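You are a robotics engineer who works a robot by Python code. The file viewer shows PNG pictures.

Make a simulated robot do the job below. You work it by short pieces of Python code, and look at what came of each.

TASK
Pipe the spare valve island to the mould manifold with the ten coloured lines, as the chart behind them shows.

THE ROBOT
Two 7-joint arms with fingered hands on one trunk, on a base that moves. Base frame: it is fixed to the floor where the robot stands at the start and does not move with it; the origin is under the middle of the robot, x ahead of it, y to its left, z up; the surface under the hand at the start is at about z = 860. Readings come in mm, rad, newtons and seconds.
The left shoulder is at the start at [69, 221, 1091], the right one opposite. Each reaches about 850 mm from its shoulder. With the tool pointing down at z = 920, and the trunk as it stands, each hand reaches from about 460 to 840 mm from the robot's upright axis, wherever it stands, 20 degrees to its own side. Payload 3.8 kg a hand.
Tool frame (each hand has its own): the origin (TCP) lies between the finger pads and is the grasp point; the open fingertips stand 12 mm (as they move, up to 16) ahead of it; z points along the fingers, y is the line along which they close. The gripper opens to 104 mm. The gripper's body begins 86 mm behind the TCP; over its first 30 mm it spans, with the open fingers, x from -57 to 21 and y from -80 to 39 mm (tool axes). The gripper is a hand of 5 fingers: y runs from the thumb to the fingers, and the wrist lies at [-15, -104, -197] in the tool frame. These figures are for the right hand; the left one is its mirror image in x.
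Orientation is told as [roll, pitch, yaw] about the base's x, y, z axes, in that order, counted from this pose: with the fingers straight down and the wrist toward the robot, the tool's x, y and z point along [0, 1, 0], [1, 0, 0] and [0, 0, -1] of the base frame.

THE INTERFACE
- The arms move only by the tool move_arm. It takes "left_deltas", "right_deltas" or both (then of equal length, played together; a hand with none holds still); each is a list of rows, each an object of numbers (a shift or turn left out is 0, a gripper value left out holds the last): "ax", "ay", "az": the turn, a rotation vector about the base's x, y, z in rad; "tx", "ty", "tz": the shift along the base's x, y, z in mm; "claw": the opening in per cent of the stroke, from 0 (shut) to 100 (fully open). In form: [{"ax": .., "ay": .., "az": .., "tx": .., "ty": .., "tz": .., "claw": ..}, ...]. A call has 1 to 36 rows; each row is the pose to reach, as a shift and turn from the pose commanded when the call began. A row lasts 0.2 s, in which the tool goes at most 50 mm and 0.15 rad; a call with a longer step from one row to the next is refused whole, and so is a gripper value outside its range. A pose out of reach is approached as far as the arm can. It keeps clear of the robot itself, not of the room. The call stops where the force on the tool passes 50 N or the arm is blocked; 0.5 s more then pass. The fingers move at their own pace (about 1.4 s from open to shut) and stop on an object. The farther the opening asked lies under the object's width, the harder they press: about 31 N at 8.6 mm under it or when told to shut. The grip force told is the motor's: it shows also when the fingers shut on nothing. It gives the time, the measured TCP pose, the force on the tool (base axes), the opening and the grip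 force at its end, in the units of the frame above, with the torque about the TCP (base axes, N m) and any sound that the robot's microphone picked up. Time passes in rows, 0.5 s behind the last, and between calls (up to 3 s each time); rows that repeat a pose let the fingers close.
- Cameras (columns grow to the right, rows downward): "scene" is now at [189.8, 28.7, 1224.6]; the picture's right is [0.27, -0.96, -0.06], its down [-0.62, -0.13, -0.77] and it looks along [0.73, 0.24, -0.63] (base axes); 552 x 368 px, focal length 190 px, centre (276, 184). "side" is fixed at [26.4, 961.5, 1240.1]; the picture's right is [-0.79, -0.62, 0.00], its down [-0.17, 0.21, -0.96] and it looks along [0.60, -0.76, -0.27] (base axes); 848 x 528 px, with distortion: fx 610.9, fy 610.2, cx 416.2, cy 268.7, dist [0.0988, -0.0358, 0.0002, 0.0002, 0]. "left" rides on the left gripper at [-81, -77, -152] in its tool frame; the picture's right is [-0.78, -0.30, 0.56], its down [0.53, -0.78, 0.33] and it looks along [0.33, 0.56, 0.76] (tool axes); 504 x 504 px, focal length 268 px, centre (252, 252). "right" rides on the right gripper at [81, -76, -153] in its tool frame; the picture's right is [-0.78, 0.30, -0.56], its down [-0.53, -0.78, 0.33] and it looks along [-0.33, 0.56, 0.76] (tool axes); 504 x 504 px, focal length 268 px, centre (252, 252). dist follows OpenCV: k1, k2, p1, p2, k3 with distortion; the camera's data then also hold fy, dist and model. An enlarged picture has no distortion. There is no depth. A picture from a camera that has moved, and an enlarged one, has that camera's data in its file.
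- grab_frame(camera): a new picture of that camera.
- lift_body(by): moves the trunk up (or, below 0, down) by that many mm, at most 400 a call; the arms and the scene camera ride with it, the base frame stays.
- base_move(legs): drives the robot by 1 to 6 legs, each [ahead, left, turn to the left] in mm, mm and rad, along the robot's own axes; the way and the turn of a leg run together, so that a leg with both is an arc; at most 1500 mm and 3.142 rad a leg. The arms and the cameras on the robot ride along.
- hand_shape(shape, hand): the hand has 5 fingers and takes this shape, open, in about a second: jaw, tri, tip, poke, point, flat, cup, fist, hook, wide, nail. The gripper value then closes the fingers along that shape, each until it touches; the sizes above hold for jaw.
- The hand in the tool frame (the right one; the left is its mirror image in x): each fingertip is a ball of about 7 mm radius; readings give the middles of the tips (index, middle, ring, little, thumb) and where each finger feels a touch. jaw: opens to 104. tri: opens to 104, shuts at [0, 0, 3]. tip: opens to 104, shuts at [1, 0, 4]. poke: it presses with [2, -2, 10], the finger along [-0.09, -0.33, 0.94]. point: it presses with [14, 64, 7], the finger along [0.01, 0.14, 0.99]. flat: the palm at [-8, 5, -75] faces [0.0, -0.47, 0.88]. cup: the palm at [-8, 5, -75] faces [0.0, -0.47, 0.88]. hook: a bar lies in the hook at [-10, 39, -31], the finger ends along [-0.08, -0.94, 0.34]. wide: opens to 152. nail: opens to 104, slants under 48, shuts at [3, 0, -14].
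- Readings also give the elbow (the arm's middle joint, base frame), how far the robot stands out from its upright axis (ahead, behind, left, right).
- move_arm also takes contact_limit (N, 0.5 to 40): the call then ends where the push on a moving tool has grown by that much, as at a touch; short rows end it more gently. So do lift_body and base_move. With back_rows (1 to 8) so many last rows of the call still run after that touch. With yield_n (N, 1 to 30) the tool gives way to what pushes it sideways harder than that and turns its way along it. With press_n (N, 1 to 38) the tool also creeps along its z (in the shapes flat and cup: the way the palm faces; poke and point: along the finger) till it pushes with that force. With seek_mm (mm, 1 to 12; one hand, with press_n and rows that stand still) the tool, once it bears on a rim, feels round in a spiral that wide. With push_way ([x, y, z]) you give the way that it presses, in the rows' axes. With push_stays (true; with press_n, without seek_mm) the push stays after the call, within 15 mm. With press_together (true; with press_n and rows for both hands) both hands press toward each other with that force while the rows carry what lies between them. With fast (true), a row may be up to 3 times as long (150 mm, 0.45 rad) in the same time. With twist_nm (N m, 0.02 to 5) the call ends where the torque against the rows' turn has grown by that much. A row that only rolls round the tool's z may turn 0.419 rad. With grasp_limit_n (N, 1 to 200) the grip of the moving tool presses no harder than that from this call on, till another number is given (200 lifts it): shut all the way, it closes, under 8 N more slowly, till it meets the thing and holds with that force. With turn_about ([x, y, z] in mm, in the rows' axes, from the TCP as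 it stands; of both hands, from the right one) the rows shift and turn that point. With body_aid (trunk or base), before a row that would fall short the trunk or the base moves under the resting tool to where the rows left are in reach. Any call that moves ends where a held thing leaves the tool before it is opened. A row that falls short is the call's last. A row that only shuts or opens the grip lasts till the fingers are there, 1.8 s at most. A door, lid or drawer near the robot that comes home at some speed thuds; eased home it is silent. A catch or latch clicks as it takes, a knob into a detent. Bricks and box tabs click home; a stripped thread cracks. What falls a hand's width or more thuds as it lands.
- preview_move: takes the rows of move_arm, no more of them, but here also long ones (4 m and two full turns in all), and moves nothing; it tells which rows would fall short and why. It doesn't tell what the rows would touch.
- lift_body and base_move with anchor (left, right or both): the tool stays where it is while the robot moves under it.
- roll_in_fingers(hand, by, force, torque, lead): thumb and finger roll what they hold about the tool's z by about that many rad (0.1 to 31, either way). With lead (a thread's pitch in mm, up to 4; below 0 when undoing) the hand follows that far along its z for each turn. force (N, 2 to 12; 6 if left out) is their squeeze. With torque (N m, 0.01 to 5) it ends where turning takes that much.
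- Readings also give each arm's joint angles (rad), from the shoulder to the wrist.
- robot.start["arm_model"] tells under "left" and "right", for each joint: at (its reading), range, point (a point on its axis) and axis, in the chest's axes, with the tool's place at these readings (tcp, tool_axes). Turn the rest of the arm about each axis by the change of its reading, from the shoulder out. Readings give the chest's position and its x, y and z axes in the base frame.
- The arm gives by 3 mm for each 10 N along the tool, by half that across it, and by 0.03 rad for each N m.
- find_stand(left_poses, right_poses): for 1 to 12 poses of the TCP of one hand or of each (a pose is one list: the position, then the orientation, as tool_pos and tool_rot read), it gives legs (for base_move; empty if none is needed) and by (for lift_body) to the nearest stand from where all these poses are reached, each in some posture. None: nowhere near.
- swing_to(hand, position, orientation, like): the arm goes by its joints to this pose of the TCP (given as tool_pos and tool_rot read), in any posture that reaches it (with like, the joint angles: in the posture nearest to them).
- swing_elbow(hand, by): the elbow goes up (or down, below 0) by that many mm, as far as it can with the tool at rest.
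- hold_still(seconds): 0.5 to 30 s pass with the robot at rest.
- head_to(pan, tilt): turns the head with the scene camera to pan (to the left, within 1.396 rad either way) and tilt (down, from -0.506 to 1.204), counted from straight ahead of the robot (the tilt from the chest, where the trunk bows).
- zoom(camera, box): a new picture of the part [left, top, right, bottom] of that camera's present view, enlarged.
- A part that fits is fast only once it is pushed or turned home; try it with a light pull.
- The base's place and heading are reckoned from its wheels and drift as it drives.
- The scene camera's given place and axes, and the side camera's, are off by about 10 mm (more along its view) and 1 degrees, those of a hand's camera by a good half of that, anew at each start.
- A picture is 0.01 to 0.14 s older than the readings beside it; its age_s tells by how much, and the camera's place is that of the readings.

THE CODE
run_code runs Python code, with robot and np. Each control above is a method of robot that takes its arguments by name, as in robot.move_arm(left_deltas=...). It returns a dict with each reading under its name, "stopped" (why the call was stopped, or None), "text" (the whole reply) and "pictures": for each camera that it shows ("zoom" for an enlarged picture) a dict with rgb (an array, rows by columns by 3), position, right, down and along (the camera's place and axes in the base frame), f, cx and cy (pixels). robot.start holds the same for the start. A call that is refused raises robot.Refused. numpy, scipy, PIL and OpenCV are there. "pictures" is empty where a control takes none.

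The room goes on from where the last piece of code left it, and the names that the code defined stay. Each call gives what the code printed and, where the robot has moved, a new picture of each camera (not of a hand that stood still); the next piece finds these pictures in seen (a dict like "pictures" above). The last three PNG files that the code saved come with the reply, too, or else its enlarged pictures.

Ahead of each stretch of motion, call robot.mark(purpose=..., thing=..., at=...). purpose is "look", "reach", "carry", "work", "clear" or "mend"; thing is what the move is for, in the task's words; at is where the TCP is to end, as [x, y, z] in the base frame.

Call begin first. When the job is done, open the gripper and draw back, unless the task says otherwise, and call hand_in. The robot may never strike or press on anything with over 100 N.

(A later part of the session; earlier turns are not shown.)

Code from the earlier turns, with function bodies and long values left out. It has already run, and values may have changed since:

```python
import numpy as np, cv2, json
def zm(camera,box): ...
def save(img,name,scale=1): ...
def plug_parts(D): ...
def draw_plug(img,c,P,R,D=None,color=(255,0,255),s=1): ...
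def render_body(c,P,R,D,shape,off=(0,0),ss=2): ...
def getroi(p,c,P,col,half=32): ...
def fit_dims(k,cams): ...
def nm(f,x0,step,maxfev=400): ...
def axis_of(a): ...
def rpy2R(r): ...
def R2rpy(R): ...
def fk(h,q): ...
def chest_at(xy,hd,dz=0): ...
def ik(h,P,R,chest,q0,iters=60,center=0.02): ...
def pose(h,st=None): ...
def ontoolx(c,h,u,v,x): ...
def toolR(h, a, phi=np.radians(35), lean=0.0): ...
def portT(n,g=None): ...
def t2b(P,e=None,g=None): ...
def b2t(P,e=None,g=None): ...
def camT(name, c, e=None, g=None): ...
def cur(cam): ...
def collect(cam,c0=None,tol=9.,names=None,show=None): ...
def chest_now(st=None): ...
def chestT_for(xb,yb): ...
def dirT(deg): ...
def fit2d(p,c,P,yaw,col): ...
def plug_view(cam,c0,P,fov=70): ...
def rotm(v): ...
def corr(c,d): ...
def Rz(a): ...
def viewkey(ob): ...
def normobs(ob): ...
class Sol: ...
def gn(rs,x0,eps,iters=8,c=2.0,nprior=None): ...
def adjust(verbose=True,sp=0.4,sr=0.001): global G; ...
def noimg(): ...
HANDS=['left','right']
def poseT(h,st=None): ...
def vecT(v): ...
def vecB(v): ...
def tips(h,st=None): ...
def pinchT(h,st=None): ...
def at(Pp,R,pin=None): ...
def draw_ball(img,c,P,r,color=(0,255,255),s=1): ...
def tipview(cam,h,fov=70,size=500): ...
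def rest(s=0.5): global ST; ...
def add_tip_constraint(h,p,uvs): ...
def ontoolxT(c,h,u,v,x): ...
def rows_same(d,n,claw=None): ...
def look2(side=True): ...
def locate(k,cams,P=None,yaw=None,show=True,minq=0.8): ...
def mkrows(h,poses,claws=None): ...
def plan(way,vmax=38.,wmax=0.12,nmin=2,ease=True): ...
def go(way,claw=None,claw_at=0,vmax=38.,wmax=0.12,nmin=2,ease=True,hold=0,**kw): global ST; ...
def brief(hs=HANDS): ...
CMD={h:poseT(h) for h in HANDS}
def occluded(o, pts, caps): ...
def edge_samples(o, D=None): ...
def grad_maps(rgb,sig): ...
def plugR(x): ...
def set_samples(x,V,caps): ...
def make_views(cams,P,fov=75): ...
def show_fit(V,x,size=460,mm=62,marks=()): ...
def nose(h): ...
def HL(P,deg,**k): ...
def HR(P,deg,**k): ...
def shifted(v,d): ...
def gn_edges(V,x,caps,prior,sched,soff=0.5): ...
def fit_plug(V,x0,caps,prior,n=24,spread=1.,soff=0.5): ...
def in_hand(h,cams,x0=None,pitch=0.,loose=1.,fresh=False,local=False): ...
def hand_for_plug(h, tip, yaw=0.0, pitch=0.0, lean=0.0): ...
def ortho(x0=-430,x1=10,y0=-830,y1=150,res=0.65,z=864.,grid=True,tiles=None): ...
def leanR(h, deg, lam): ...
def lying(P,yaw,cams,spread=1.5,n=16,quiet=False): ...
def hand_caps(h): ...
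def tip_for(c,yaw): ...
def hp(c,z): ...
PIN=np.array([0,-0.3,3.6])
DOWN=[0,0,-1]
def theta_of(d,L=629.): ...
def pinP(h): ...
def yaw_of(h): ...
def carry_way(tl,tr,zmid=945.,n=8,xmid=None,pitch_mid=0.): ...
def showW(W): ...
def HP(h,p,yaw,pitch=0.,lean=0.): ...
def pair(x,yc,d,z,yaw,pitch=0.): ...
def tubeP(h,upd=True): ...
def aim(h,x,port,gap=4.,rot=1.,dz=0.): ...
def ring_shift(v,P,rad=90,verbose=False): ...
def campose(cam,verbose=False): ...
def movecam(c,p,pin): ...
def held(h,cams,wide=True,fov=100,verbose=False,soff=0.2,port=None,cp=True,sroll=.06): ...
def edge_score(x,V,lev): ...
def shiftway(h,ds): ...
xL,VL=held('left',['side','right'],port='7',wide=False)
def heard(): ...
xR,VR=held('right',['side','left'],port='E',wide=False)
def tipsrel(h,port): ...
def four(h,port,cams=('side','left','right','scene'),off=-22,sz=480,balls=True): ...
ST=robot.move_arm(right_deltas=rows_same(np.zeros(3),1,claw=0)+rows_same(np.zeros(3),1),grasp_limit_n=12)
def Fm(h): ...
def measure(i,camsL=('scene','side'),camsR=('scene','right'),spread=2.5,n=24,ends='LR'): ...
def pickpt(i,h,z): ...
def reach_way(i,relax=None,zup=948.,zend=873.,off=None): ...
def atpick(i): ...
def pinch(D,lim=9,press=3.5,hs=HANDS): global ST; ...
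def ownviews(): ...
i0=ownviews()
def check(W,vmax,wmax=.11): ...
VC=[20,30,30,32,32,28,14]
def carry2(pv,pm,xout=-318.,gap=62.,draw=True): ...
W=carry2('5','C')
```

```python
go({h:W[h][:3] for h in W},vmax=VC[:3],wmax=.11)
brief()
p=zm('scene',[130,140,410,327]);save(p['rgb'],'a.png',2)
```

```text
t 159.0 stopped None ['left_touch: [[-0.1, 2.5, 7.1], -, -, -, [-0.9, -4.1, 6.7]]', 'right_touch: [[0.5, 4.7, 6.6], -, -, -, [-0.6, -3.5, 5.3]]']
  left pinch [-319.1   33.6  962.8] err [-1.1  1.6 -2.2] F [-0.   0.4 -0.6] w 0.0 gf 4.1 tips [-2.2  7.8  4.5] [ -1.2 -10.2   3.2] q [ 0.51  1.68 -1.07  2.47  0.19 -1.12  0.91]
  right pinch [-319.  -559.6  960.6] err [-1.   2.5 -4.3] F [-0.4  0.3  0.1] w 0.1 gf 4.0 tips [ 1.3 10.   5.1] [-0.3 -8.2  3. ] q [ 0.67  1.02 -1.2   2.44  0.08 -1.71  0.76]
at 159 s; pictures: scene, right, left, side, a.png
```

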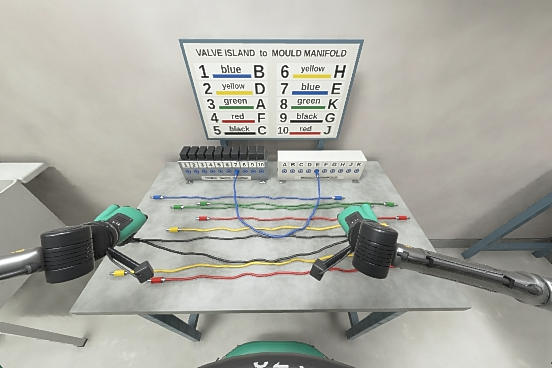

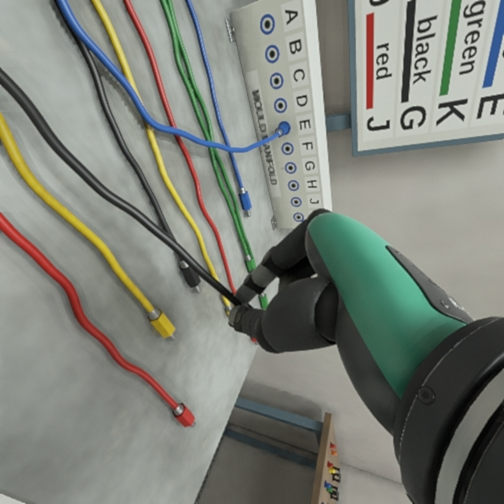

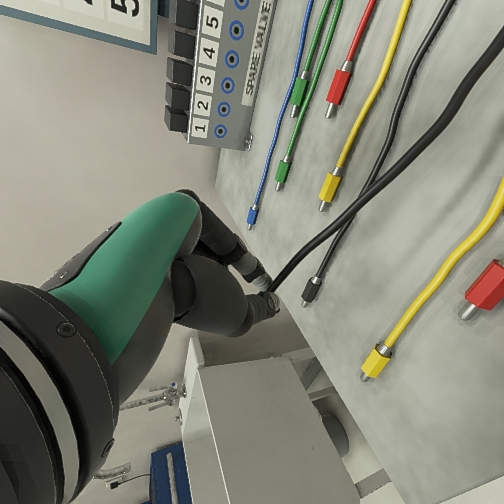

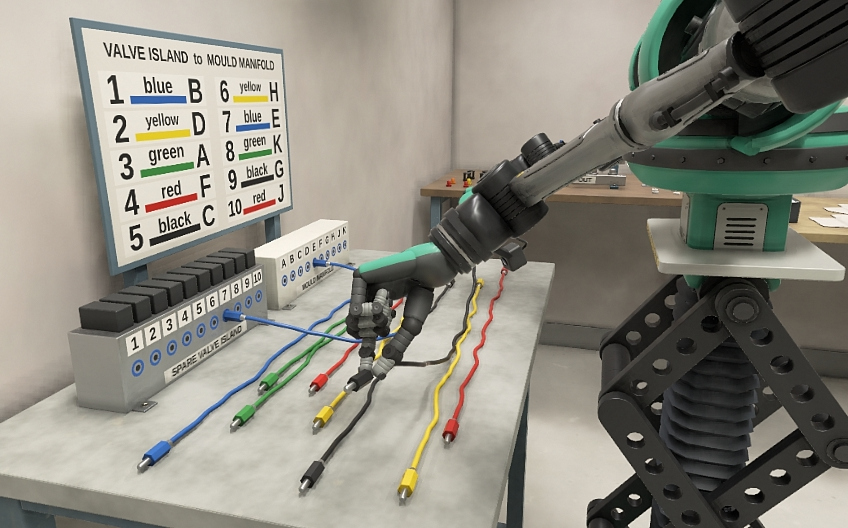

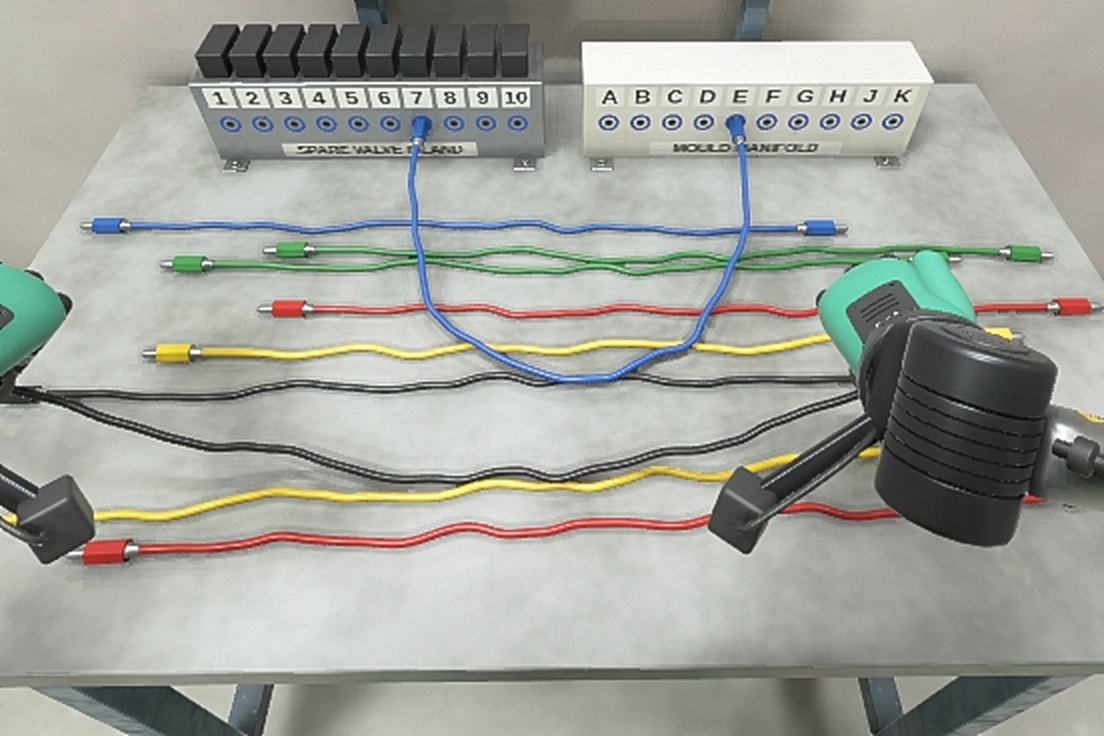

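```python
go({h:W[h][3:] for h in W},vmax=VC[3:],wmax=.11)
brief()
def both(pv,pm,wide=True,camsR=('side','left'),camsL=('side','right')):
    global xL,VL,xR,VR
    xL,VL=held('left',list(camsL),port=pv,wide=wide)
    xR,VR=held('right',list(camsR),port=pm,wide=wide)
    a=show_fit(VL,xL,mm=66,marks=[portT(pv)],size=480);b=show_fit(VR,xR,mm=66,marks=[portT(pm)],size=480)
    w=max(a.shape[1],b.shape[1]);save(np.vstack([np.pad(q,((0,0),(0,w-q.shape[1]),(0,0))) for q in(a,b)]),'a.png')
both('5','C')
```

```text
t 162.9 stopped None ['left_touch: [[0.4, 1.8, 7.8], -, -, -, [0.1, -3.9, 7.0]]', 'right_touch: [[1.3, 5.2, 8.5], -, -, -, [0.0, -2.2, 6.8]]']
  left pinch [ -63.3 -124.1  913.7] err [-1.3  3.7 -0.1] F [-0.3  0.3  0.4] w 0.0 gf 3.9 tips [-1.2  6.5  5.5] [  0.  -10.1   4.1] q [ 0.97  0.84 -1.14  1.28  1.8  -0.7  -1.71]
  right pinch [ -63.4 -442.6  911.1] err [-1.5  0.8 -2.7] F [ 0.6 -0.3 -1. ] w 0.1 gf 3.9 tips [1.2 9.3 4.9] [-1.2 -7.6  3.8] q [ 1.17  0.64 -1.46  1.28  1.68 -0.52 -1.4 ]
left tip [-14.    3.5   1.4] ypr [ 0.   3.5 -0.4] tube->c [20.3 -1.1 -1.6] hand y/p [0.2 0.1] [71, 71, 71, 71, 66] spread [0.1 0.1 0. ] off [ 0.  -0.  -0.1  0. ] [('side', (4, [0.0, -0.1])), ('right', (2, [-0.0, 0.0]))]
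right tip [-14.    3.3   1.3] ypr [ 0.1  5.9 -1.7] tube->c [23.1  0.2 -0.6] hand y/p [-0.2  0.5] [104, 104, 104, 104, 96] spread [0. 0. 0.] off [-0. -0.  0. -0.] [('side', (0, None)), ('left', (2, [-0.0, -0.0]))]
at 163 s; pictures: scene, right, left, side, a.png
```

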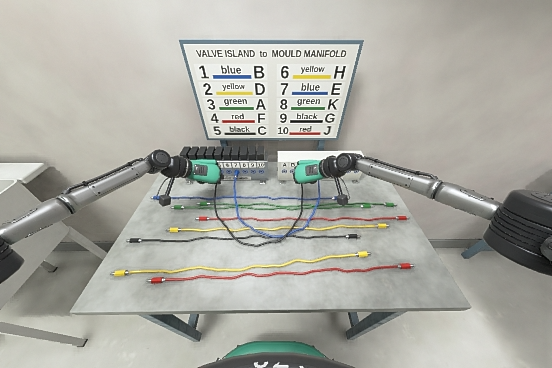

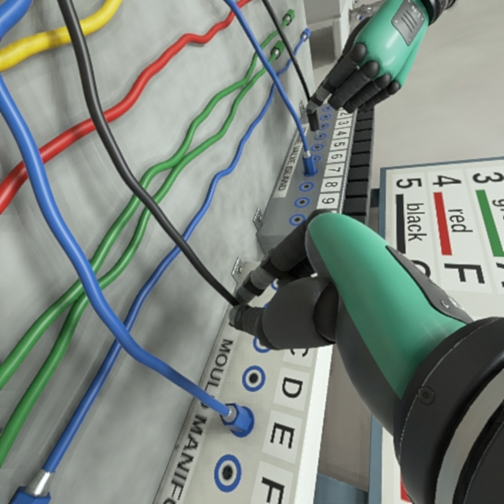

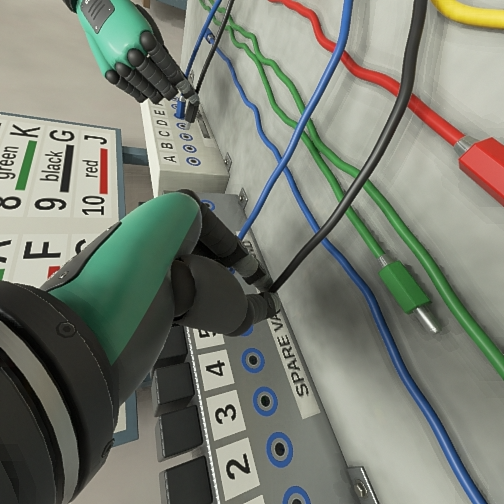

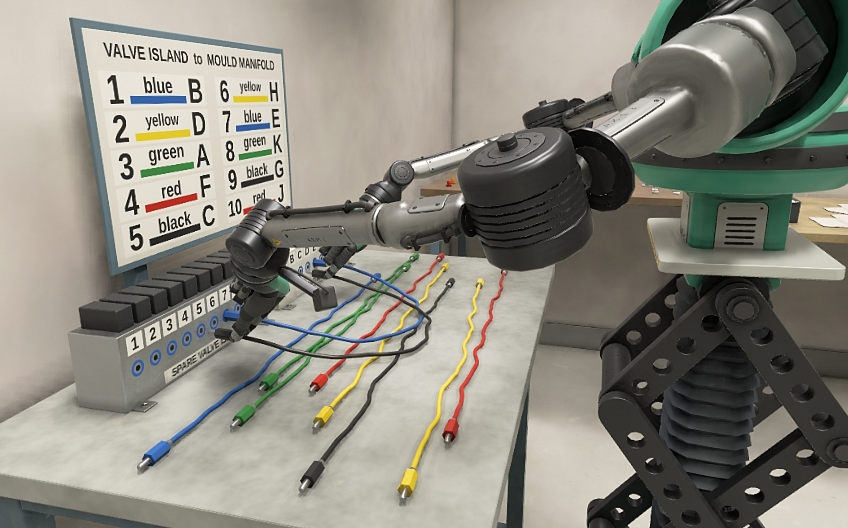

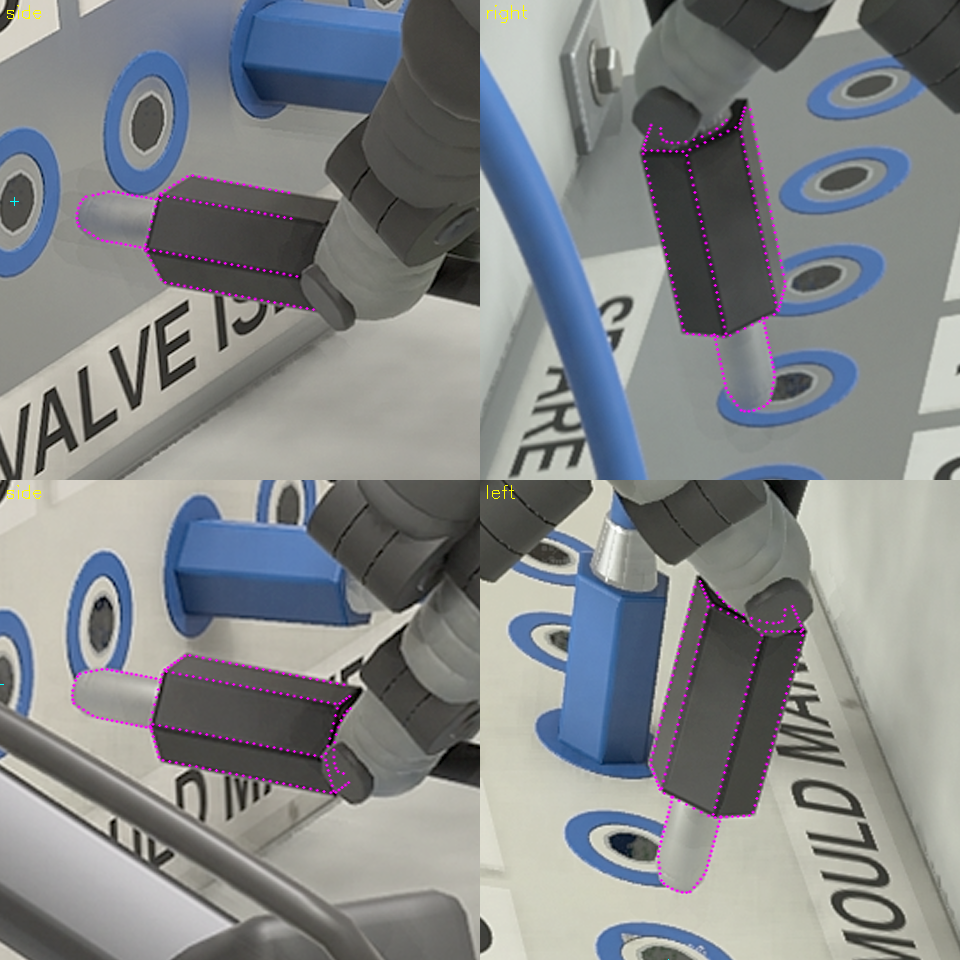

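```python
go({'left':[aim('left',xL,'5',rot=.7)],'right':[aim('right',xR,'C',rot=.65)]},vmax=6,nmin=3)
brief()
both('5','C',wide=False)
```

```text
t 164.0 stopped None ['left_touch: [[0.2, 2.0, 8.0], -, -, -, [0.0, -5.5, 7.0]]', 'right_touch: [[0.8, 5.1, 7.9], -, -, -, [0.4, -1.8, 6.6]]']
  left pinch [ -53.6 -127.5  913.4] err [-1.7  3.8 -1.1] F [-0.6 -0.5 -1.2] w 0.0 gf 4.4 tips [-1.4  6.3  4.8] [  0.  -11.    4.1] q [ 1.    0.78 -1.14  1.19  1.81 -0.76 -1.71]
  right pinch [ -54.3 -444.3  912.2] err [-2.4  2.3 -3.5] F [-0.2 -0.5 -0.1] w 0.1 gf 4.3 tips [1.2 9.3 4.9] [-1.2 -7.6  3.8] q [ 1.18  0.58 -1.42  1.17  1.76 -0.63 -1.46]
left tip [-3.6  1.6  0.4] ypr [ 0.2  2.2 -2.7] tube->c [19.5  0.1 -0.4] hand y/p [ 0.3 -2.1] [84, 84, 84, 83, 77] spread [0.  0.1 0. ] off [-0. -0. -0. -0.] [('side', (3, [0.0, -0.0])), ('right', (1, [-0.2, 0.1]))]
right tip [-4.8  0.6  0.8] ypr [-0.5  3.2 -1.9] tube->c [23.1  0.6 -2. ] hand y/p [-0.3 -3.5] [90, 90, 90, 85, 81] spread [0.1 0.4 0.1] off [ 0.  -0.1  0.2  0.1] [('side', (0, None)), ('left', (1, [0.0, 0.0]))]
at 164 s; pictures: scene, right, left, side, a.png
```

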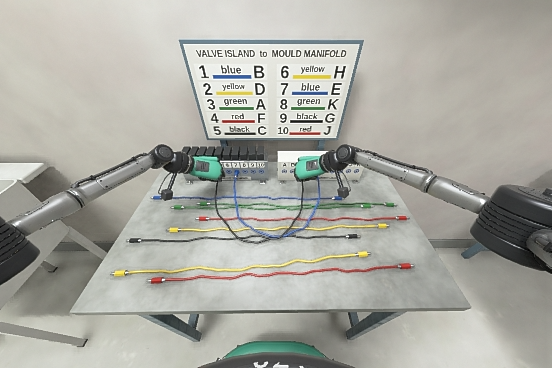

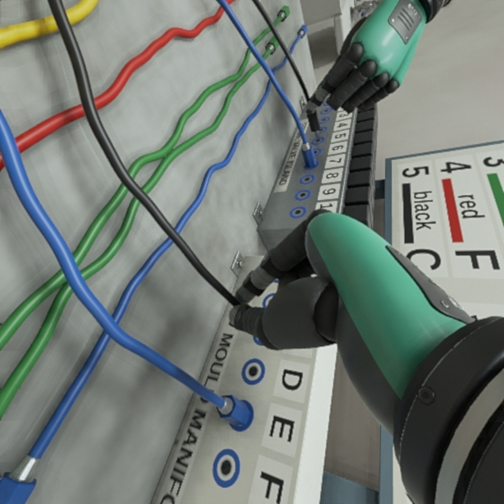

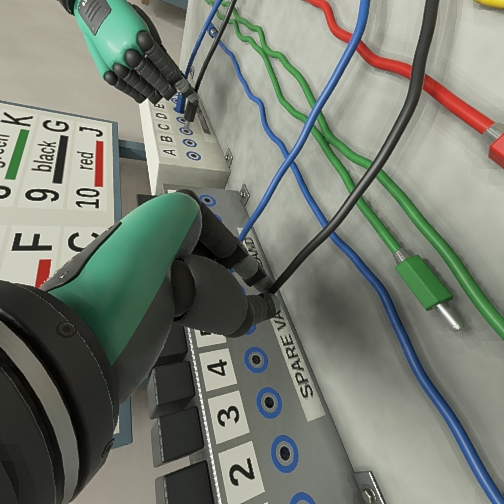

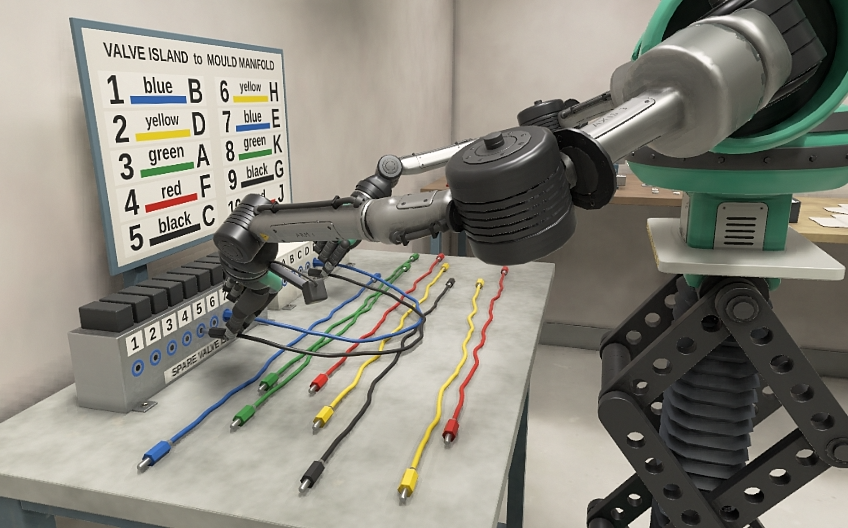

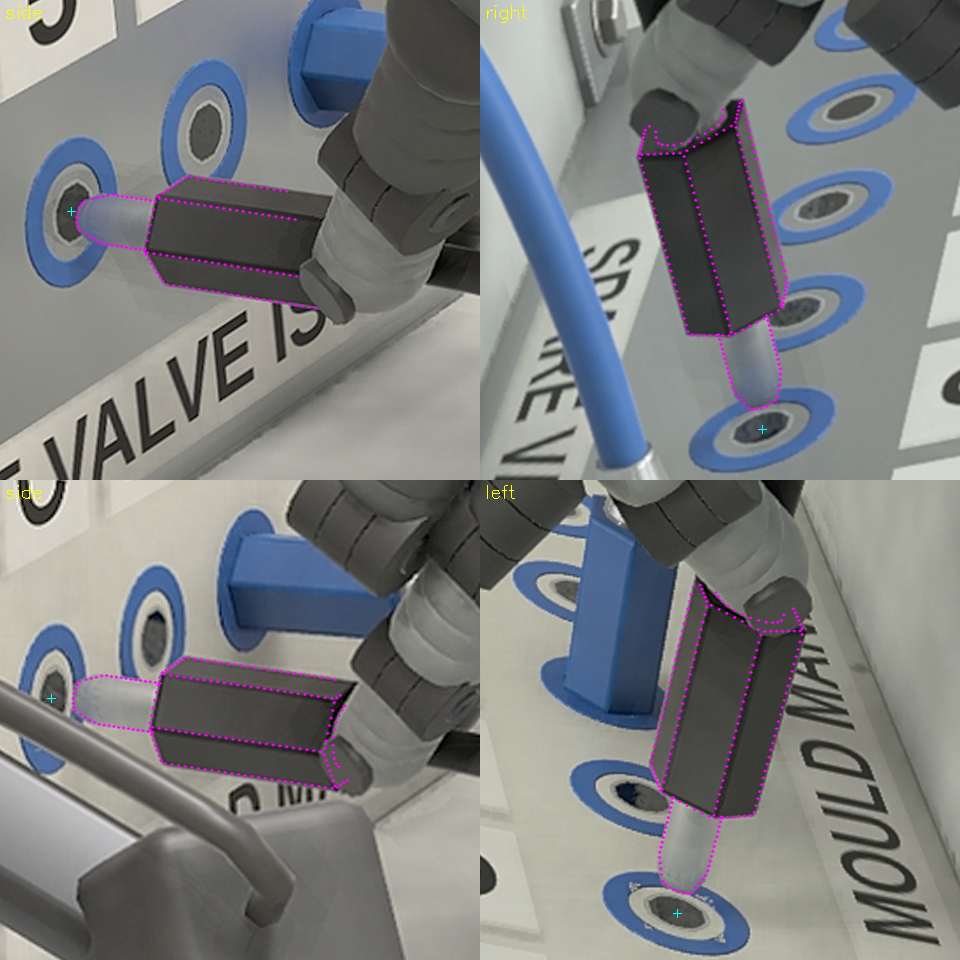

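```python
def tiprel(x,port): return x[:3]+27*plugR(x)[:,0]-portT(port)
def feed(pv,pm,hs=HANDS,gain=.9):
    W={};p0={}
    for h,x,port in(('left',xL,pv),('right',xR,pm)):
        if h not in hs: continue
        t=tiprel(x,port);c=np.r_[0,-gain*t[1:]];p0[h]=(poseT(h)[0],t[0])
        W.update(shiftway(h,[c+[max(-t[0]-2,.5),0,0],c+[-t[0]+11,0,0]]))
    go(W,vmax=2.5,ease=False,contact_limit=3.5)
    brief(hs)
    for h in hs: print(h,'depth by travel',round(poseT(h)[0][0]-p0[h][0][0]+p0[h][1],1),np.round(poseT(h)[0]-p0[h][0],1))
def seat(pv,pm):
    for h,p in(('left',pv),('right',pm)): print(h,'pads',np.round(tipsrel(h,p),1).tolist())
    save(np.vstack([four('left',pv,('side','right','left'),sz=420),four('right',pm,('side','left','right'),sz=420)]),'a.png')
robot.mark(purpose='work',thing='black plugs into ports 5 and C',at=t2b(HL(portT('5')+[-33,0,2.5],0)[0]).tolist())
feed('5','C');seat('5','C')
```

```text
t 165.8 stopped stopped in row 7 (right hand): the force on the tool changed by as much as was asked; the commanded pose now lies on the row's line, as far along as the tool got ['left_touch: [[-0.5, 1.9, 8.5], -, -, -, [-0.9, -3.6, 6.9]]', 'right_touch: [[0.4, 4.7, 7.6], -, -, -, [0.3, -0.6, 6.8]]', "stopped in row 7 (right hand): the force on the tool changed by as much as was asked; the commanded pose now lies on the row's line, as far along as the tool got"]
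  left pinch [ -44.  -130.4  913.5] err [0. 0. 0.] F [-0.1  0.7 -0.9] w 0.0 gf 5.5 tips [-1.8  7.4  5. ] [ -1.2 -10.1   4. ] q [ 1.01  0.74 -1.14  1.14  1.81 -0.77 -1.73]
  right pinch [ -42.9 -445.8  911.9] err [0. 0. 0.] F [ 0.7 -0.5 -0.3] w 0.1 gf 4.6 tips [0.9 9.8 5.1] [-1.4 -7.   4.5] q [ 1.18  0.54 -1.4   1.1   1.78 -0.65 -1.51]
left depth by travel 5.9 [ 9.5 -2.9  0.1]
right depth by travel 6.6 [11.4 -1.5 -0.3]
left pads [[-44.9, -9.3, 0.8], [-45.1, 8.2, 2.0]]
right pads [[-44.3, 7.3, 0.8], [-42.6, -9.5, 2.5]]
at 166 s; pictures: scene, right, left, side, a.png
```

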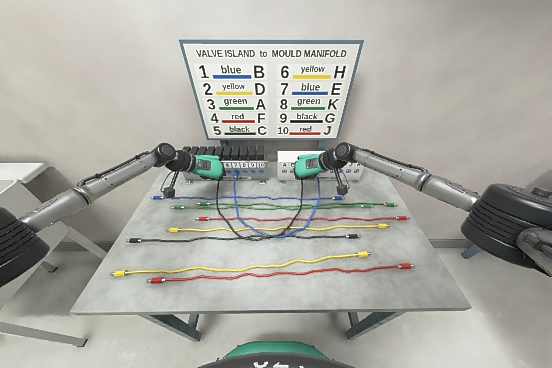

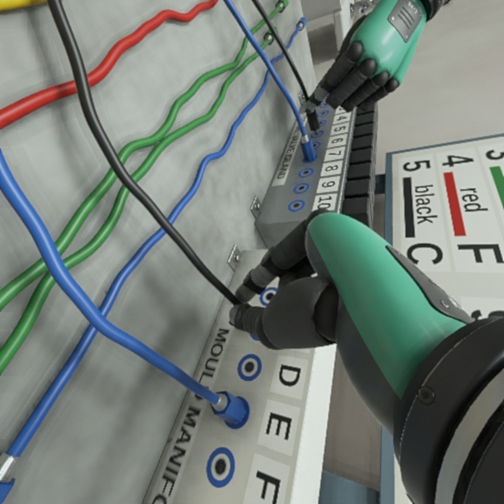

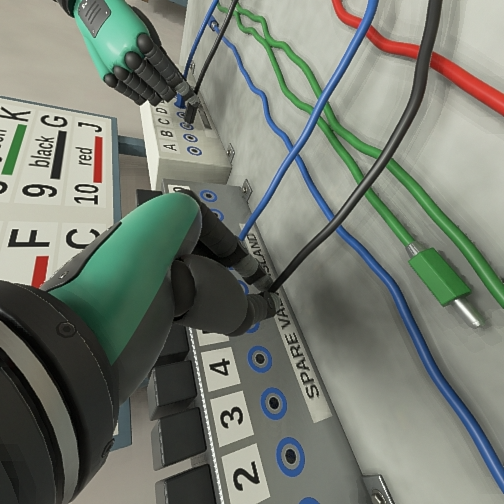

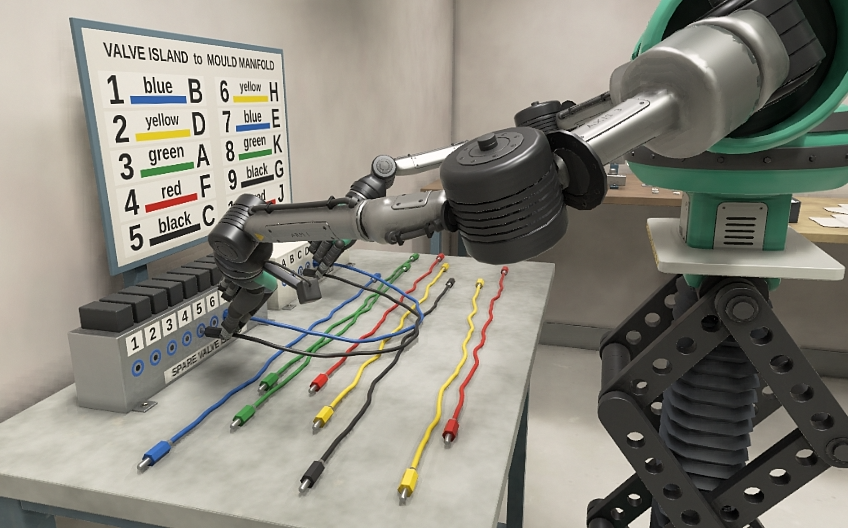

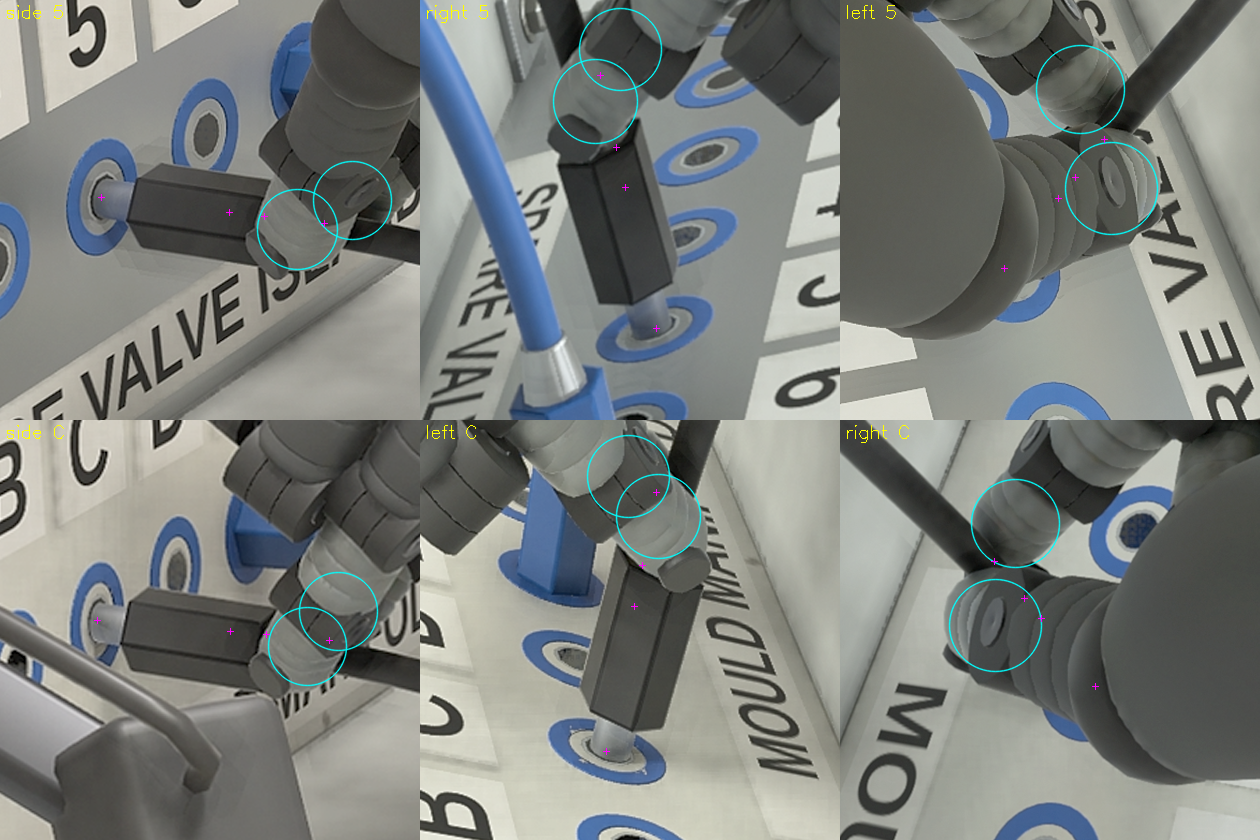

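```python
def Fh(h): return vecT(ST[h+'_wrist_force'])
FFY={'left':.2,'right':-.2}
def press_home(hs=HANDS,steps=(8,6,4,3),fend=14.,first=None,lim=30):
    act=list(hs);corr={h:np.array(first[h] if first and h in first else (0,0),float) for h in hs};snaps=0
    for k,dx in enumerate(steps):
        W={}
        for h in act:
            f=-Fh(h)[0];d=min(dx,max((fend+2-f)*.62,2)+(4 if snaps<len(hs) else 0)) if k else dx
            W.update(shiftway(h,[(d,corr[h][0]+FFY[h]*d*(.5 if k==0 else 1),corr[h][1]+.1*d)]))
        go(W,vmax=3.,ease=False,grasp_limit_n=lim);snaps+=sum(l.count('snap') for l in heard())
        s=''
        for h in list(act):
            F=Fh(h);corr[h]=np.clip(.5*F[1:],-2,2);s+=f" | {h} F {np.round(F,1)} x {round((poseT(h)[0]+poseT(h)[1]@PIN)[0],1)} gf {ST[h+'_gripper_force']} tips {tips(h)[0]} {tips(h)[1]}"
            if -F[0]>fend or np.abs(F[1:]).max()>4: act.remove(h)
        print(k,heard(),s)
        if not act: break
press_home(first={'left':(.3,.6),'right':(.6,.6)})
seat('5','C')
```

```text
0 []  | left F [-5.8 -0.1  0.1] x -40.4 gf 4.9 tips [-1.8  7.4  5. ] [ -1.2 -10.1   4. ] | right F [-6.3  0.5 -0.3] x -37.9 gf 4.6 tips [0.9 9.8 5.1] [ 0.1 -6.6  4.7]
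1 []  | left F [-10.3   0.3   0.3] x -36.8 gf 4.7 tips [-1.8  7.4  5. ] [ -1.2 -10.1   4. ] | right F [-9.   0.   0.5] x -35.7 gf 4.9 tips [0.9 9.8 5.1] [ 1.4 -7.1  3.5]
2 []  | left F [-12.6  -0.6   0.3] x -34.3 gf 5.3 tips [-2.4  6.3  5.1] [ -3.2 -10.    4.4] | right F [-10.1   0.5   0.8] x -32.0 gf 5.3 tips [2.  8.6 4.8] [ 2.9 -7.3  4.4]
3 ['heard: snap, snap']  | left F [-10.7  -1.2  -0.2] x -30.6 gf 5.0 tips [-2.4  6.3  5.1] [ -3.2 -10.    4.4] | right F [-12.    1.8   2.4] x -29.2 gf 4.5 tips [2.  8.6 4.8] [ 2.8 -6.1  3.7]
left pads [[-32.3, -6.0, 3.0], [-33.3, 10.3, 3.3]]
right pads [[-31.9, 5.3, 5.9], [-33.1, -9.4, 6.5]]
at 170 s; pictures: scene, right, left, side, a.png
```

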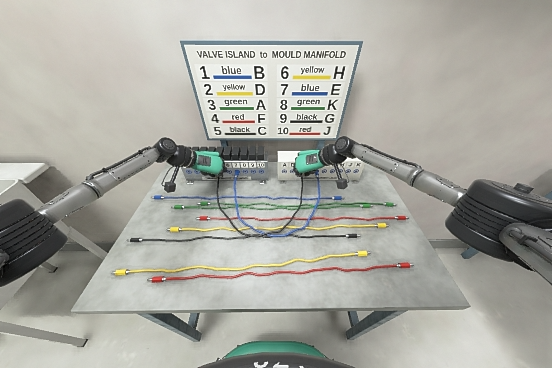

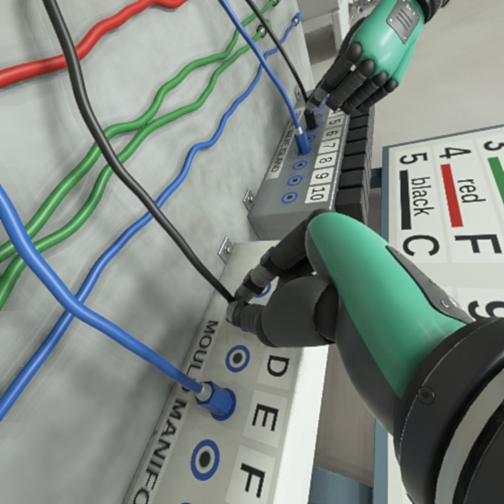

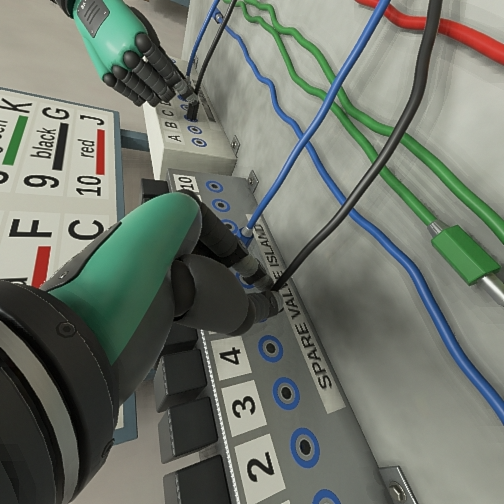

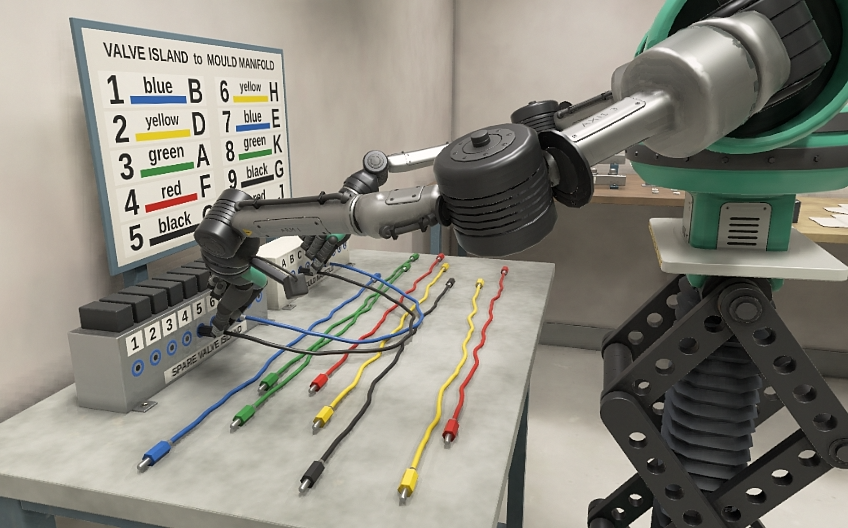

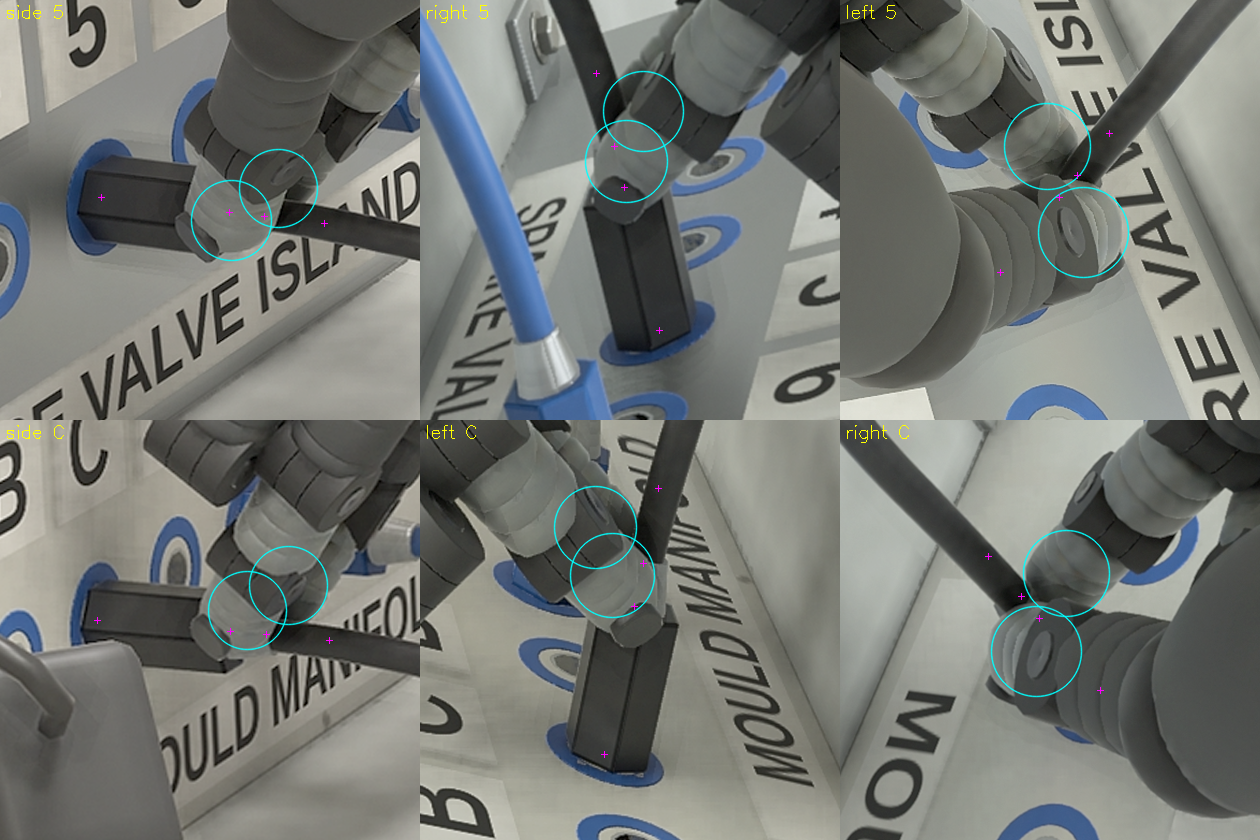

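```python
W={**shiftway('left',[(-7,-3,-.5),(-11,-3.5,-.5)]),**shiftway('right',[(-9,3.5,-1),(-10,4.2,-7.5)])}
go(W,claw={'right':8},claw_at=1,vmax=4,hold=1)
brief()
for h,p in(('left','5'),('right','C')): print(h,'pads',np.round(tipsrel(h,p),1).tolist())
save(np.vstack([four('left','5',('side','right','left'),sz=420),four('right','C',('side','left','right'),sz=420)]),'a.png')
```

```text
t 171.3 stopped None ['left_touch: [[-1.3, 1.6, 8.5], -, -, -, [-2.3, -4.3, 6.3]]']
  left pinch [ -33.3 -129.3  916.4] err [0.7 1.1 0.4] F [2.6 1.  0.5] w 0.0 gf 5.0 tips [-2.4  6.3  5.1] [ -1.2 -10.1   3.6] q [ 1.03  0.7  -1.12  1.07  1.81 -0.8  -1.76]
  right pinch [ -31.3 -445.   907.3] err [ 0.6 -1.  -0.3] F [-0.1  0.5 -1.1] w 8.6 gf 0.2 tips [ 1.1 12.1  4. ] [ -0.1 -11.9   3. ] q [ 1.17  0.48 -1.36  1.    1.8  -0.69 -1.57]
left pads [[-34.9, -7.5, 2.6], [-34.8, 8.9, 4.6]]
right pads [[-34.3, 11.1, -3.4], [-33.8, -12.9, -1.9]]
at 171 s; pictures: scene, right, left, side, a.png
```

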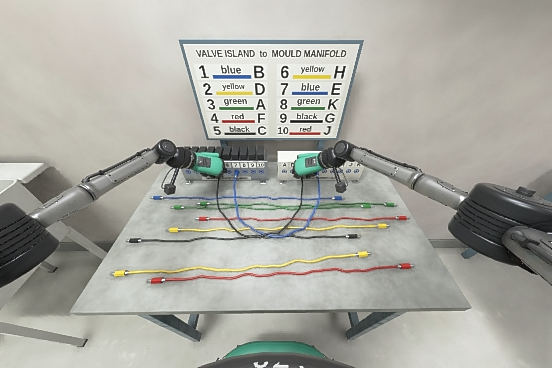

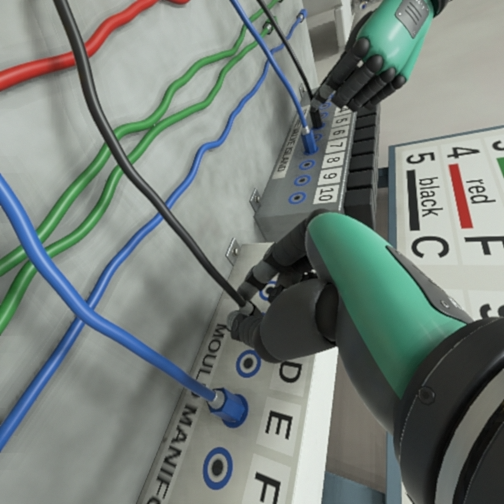

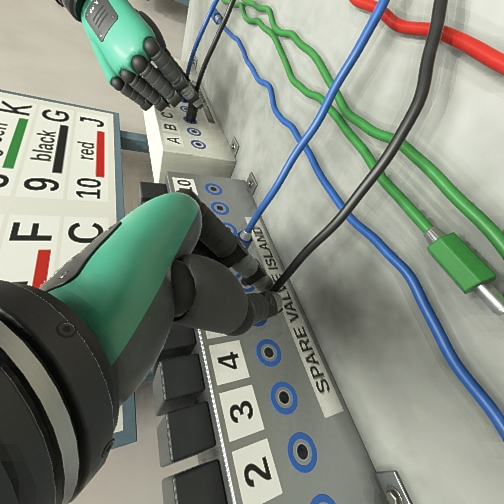

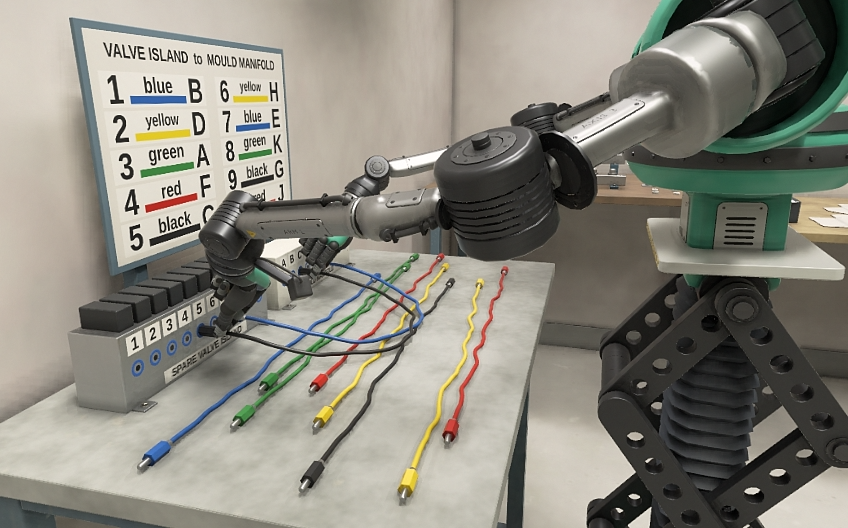

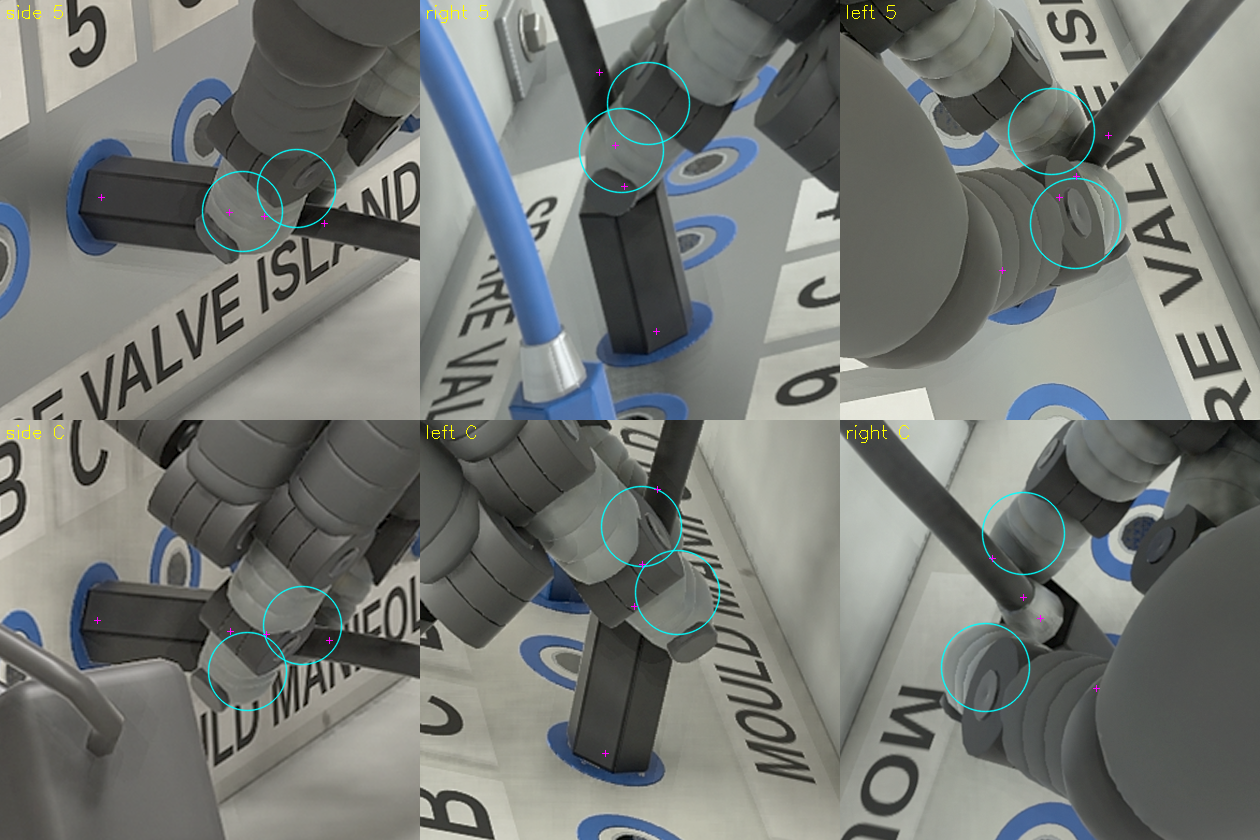

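```python
go({**shiftway('right',[(-.5,.7,1.6)]),**shiftway('left',[(-2.5,-1,0)])},claw={'right':0},nmin=3,grasp_limit_n=30)
print(np.round(Fh('left'),1),np.round(Fh('right'),1),ST['right_gripper_force'],tips('right'))
go({**shiftway('right',[(9,-1.5,.6)]),**shiftway('left',[(4,1,0)])},claw={'left':10},vmax=3,ease=False)
brief();i1=four('right','C',('side','left'),sz=420,balls=False)
robot.mark(purpose='work',thing='light pull on the black plug in port C',at=t2b(CMD['right'][0]+[-13,0,0]).tolist())
go(shiftway('right',[(-13,2.5,-.6)]),vmax=5)
brief(['right'])
save(np.vstack([i1,four('right','C',('side','left'),sz=420,balls=False),four('left','5',('side','right'),sz=420,balls=False)]),'a.png')
```

```text
[4.9 0.7 0.1] [-1.1  0.6 -3.3] 27.4 (array([0.7, 6.2, 4.3]), array([ 0.1, -9.3,  2.5]))
t 174.9 stopped None ['right_touch: [[1.3, 3.2, -1.6], -, -, -, [-0.6, -2.4, -1.0]]']
  left pinch [ -33.7 -130.1  916.1] err [-1.2  0.3  0.1] F [ 0.2 -0.1 -0.1] w 11.8 gf 0.1 tips [-1.4 12.3  3.9] [ -0.1 -12.5   3.2] q [ 1.03  0.7  -1.11  1.06  1.81 -0.8  -1.76]
  right pinch [ -29.8 -444.1  905. ] err [-6.4  0.6 -4.8] F [-14.9  -0.8  -6.6] w 0.0 gf 30.3 tips [1.8 3.5 4.1] [ 0.7 -5.9  2. ] q [ 1.17  0.46 -1.35  0.96  1.8  -0.71 -1.59]
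t 176.0 stopped None ['right_touch: [[-0.7, 4.6, 0.4], -, -, -, [-2.2, -2.3, 0.0]]']
  right pinch [ -32.2 -444.8  908.3] err [ 4.2 -2.6 -0.9] F [ 7.9 -1.2 -6.4] w 0.0 gf 29.7 tips [1.8 3.5 4.1] [ 0.7 -5.9  2. ] q [ 1.16  0.5  -1.36  1.03  1.77 -0.68 -1.54]
at 176 s; pictures: scene, right, left, side, a.png
```

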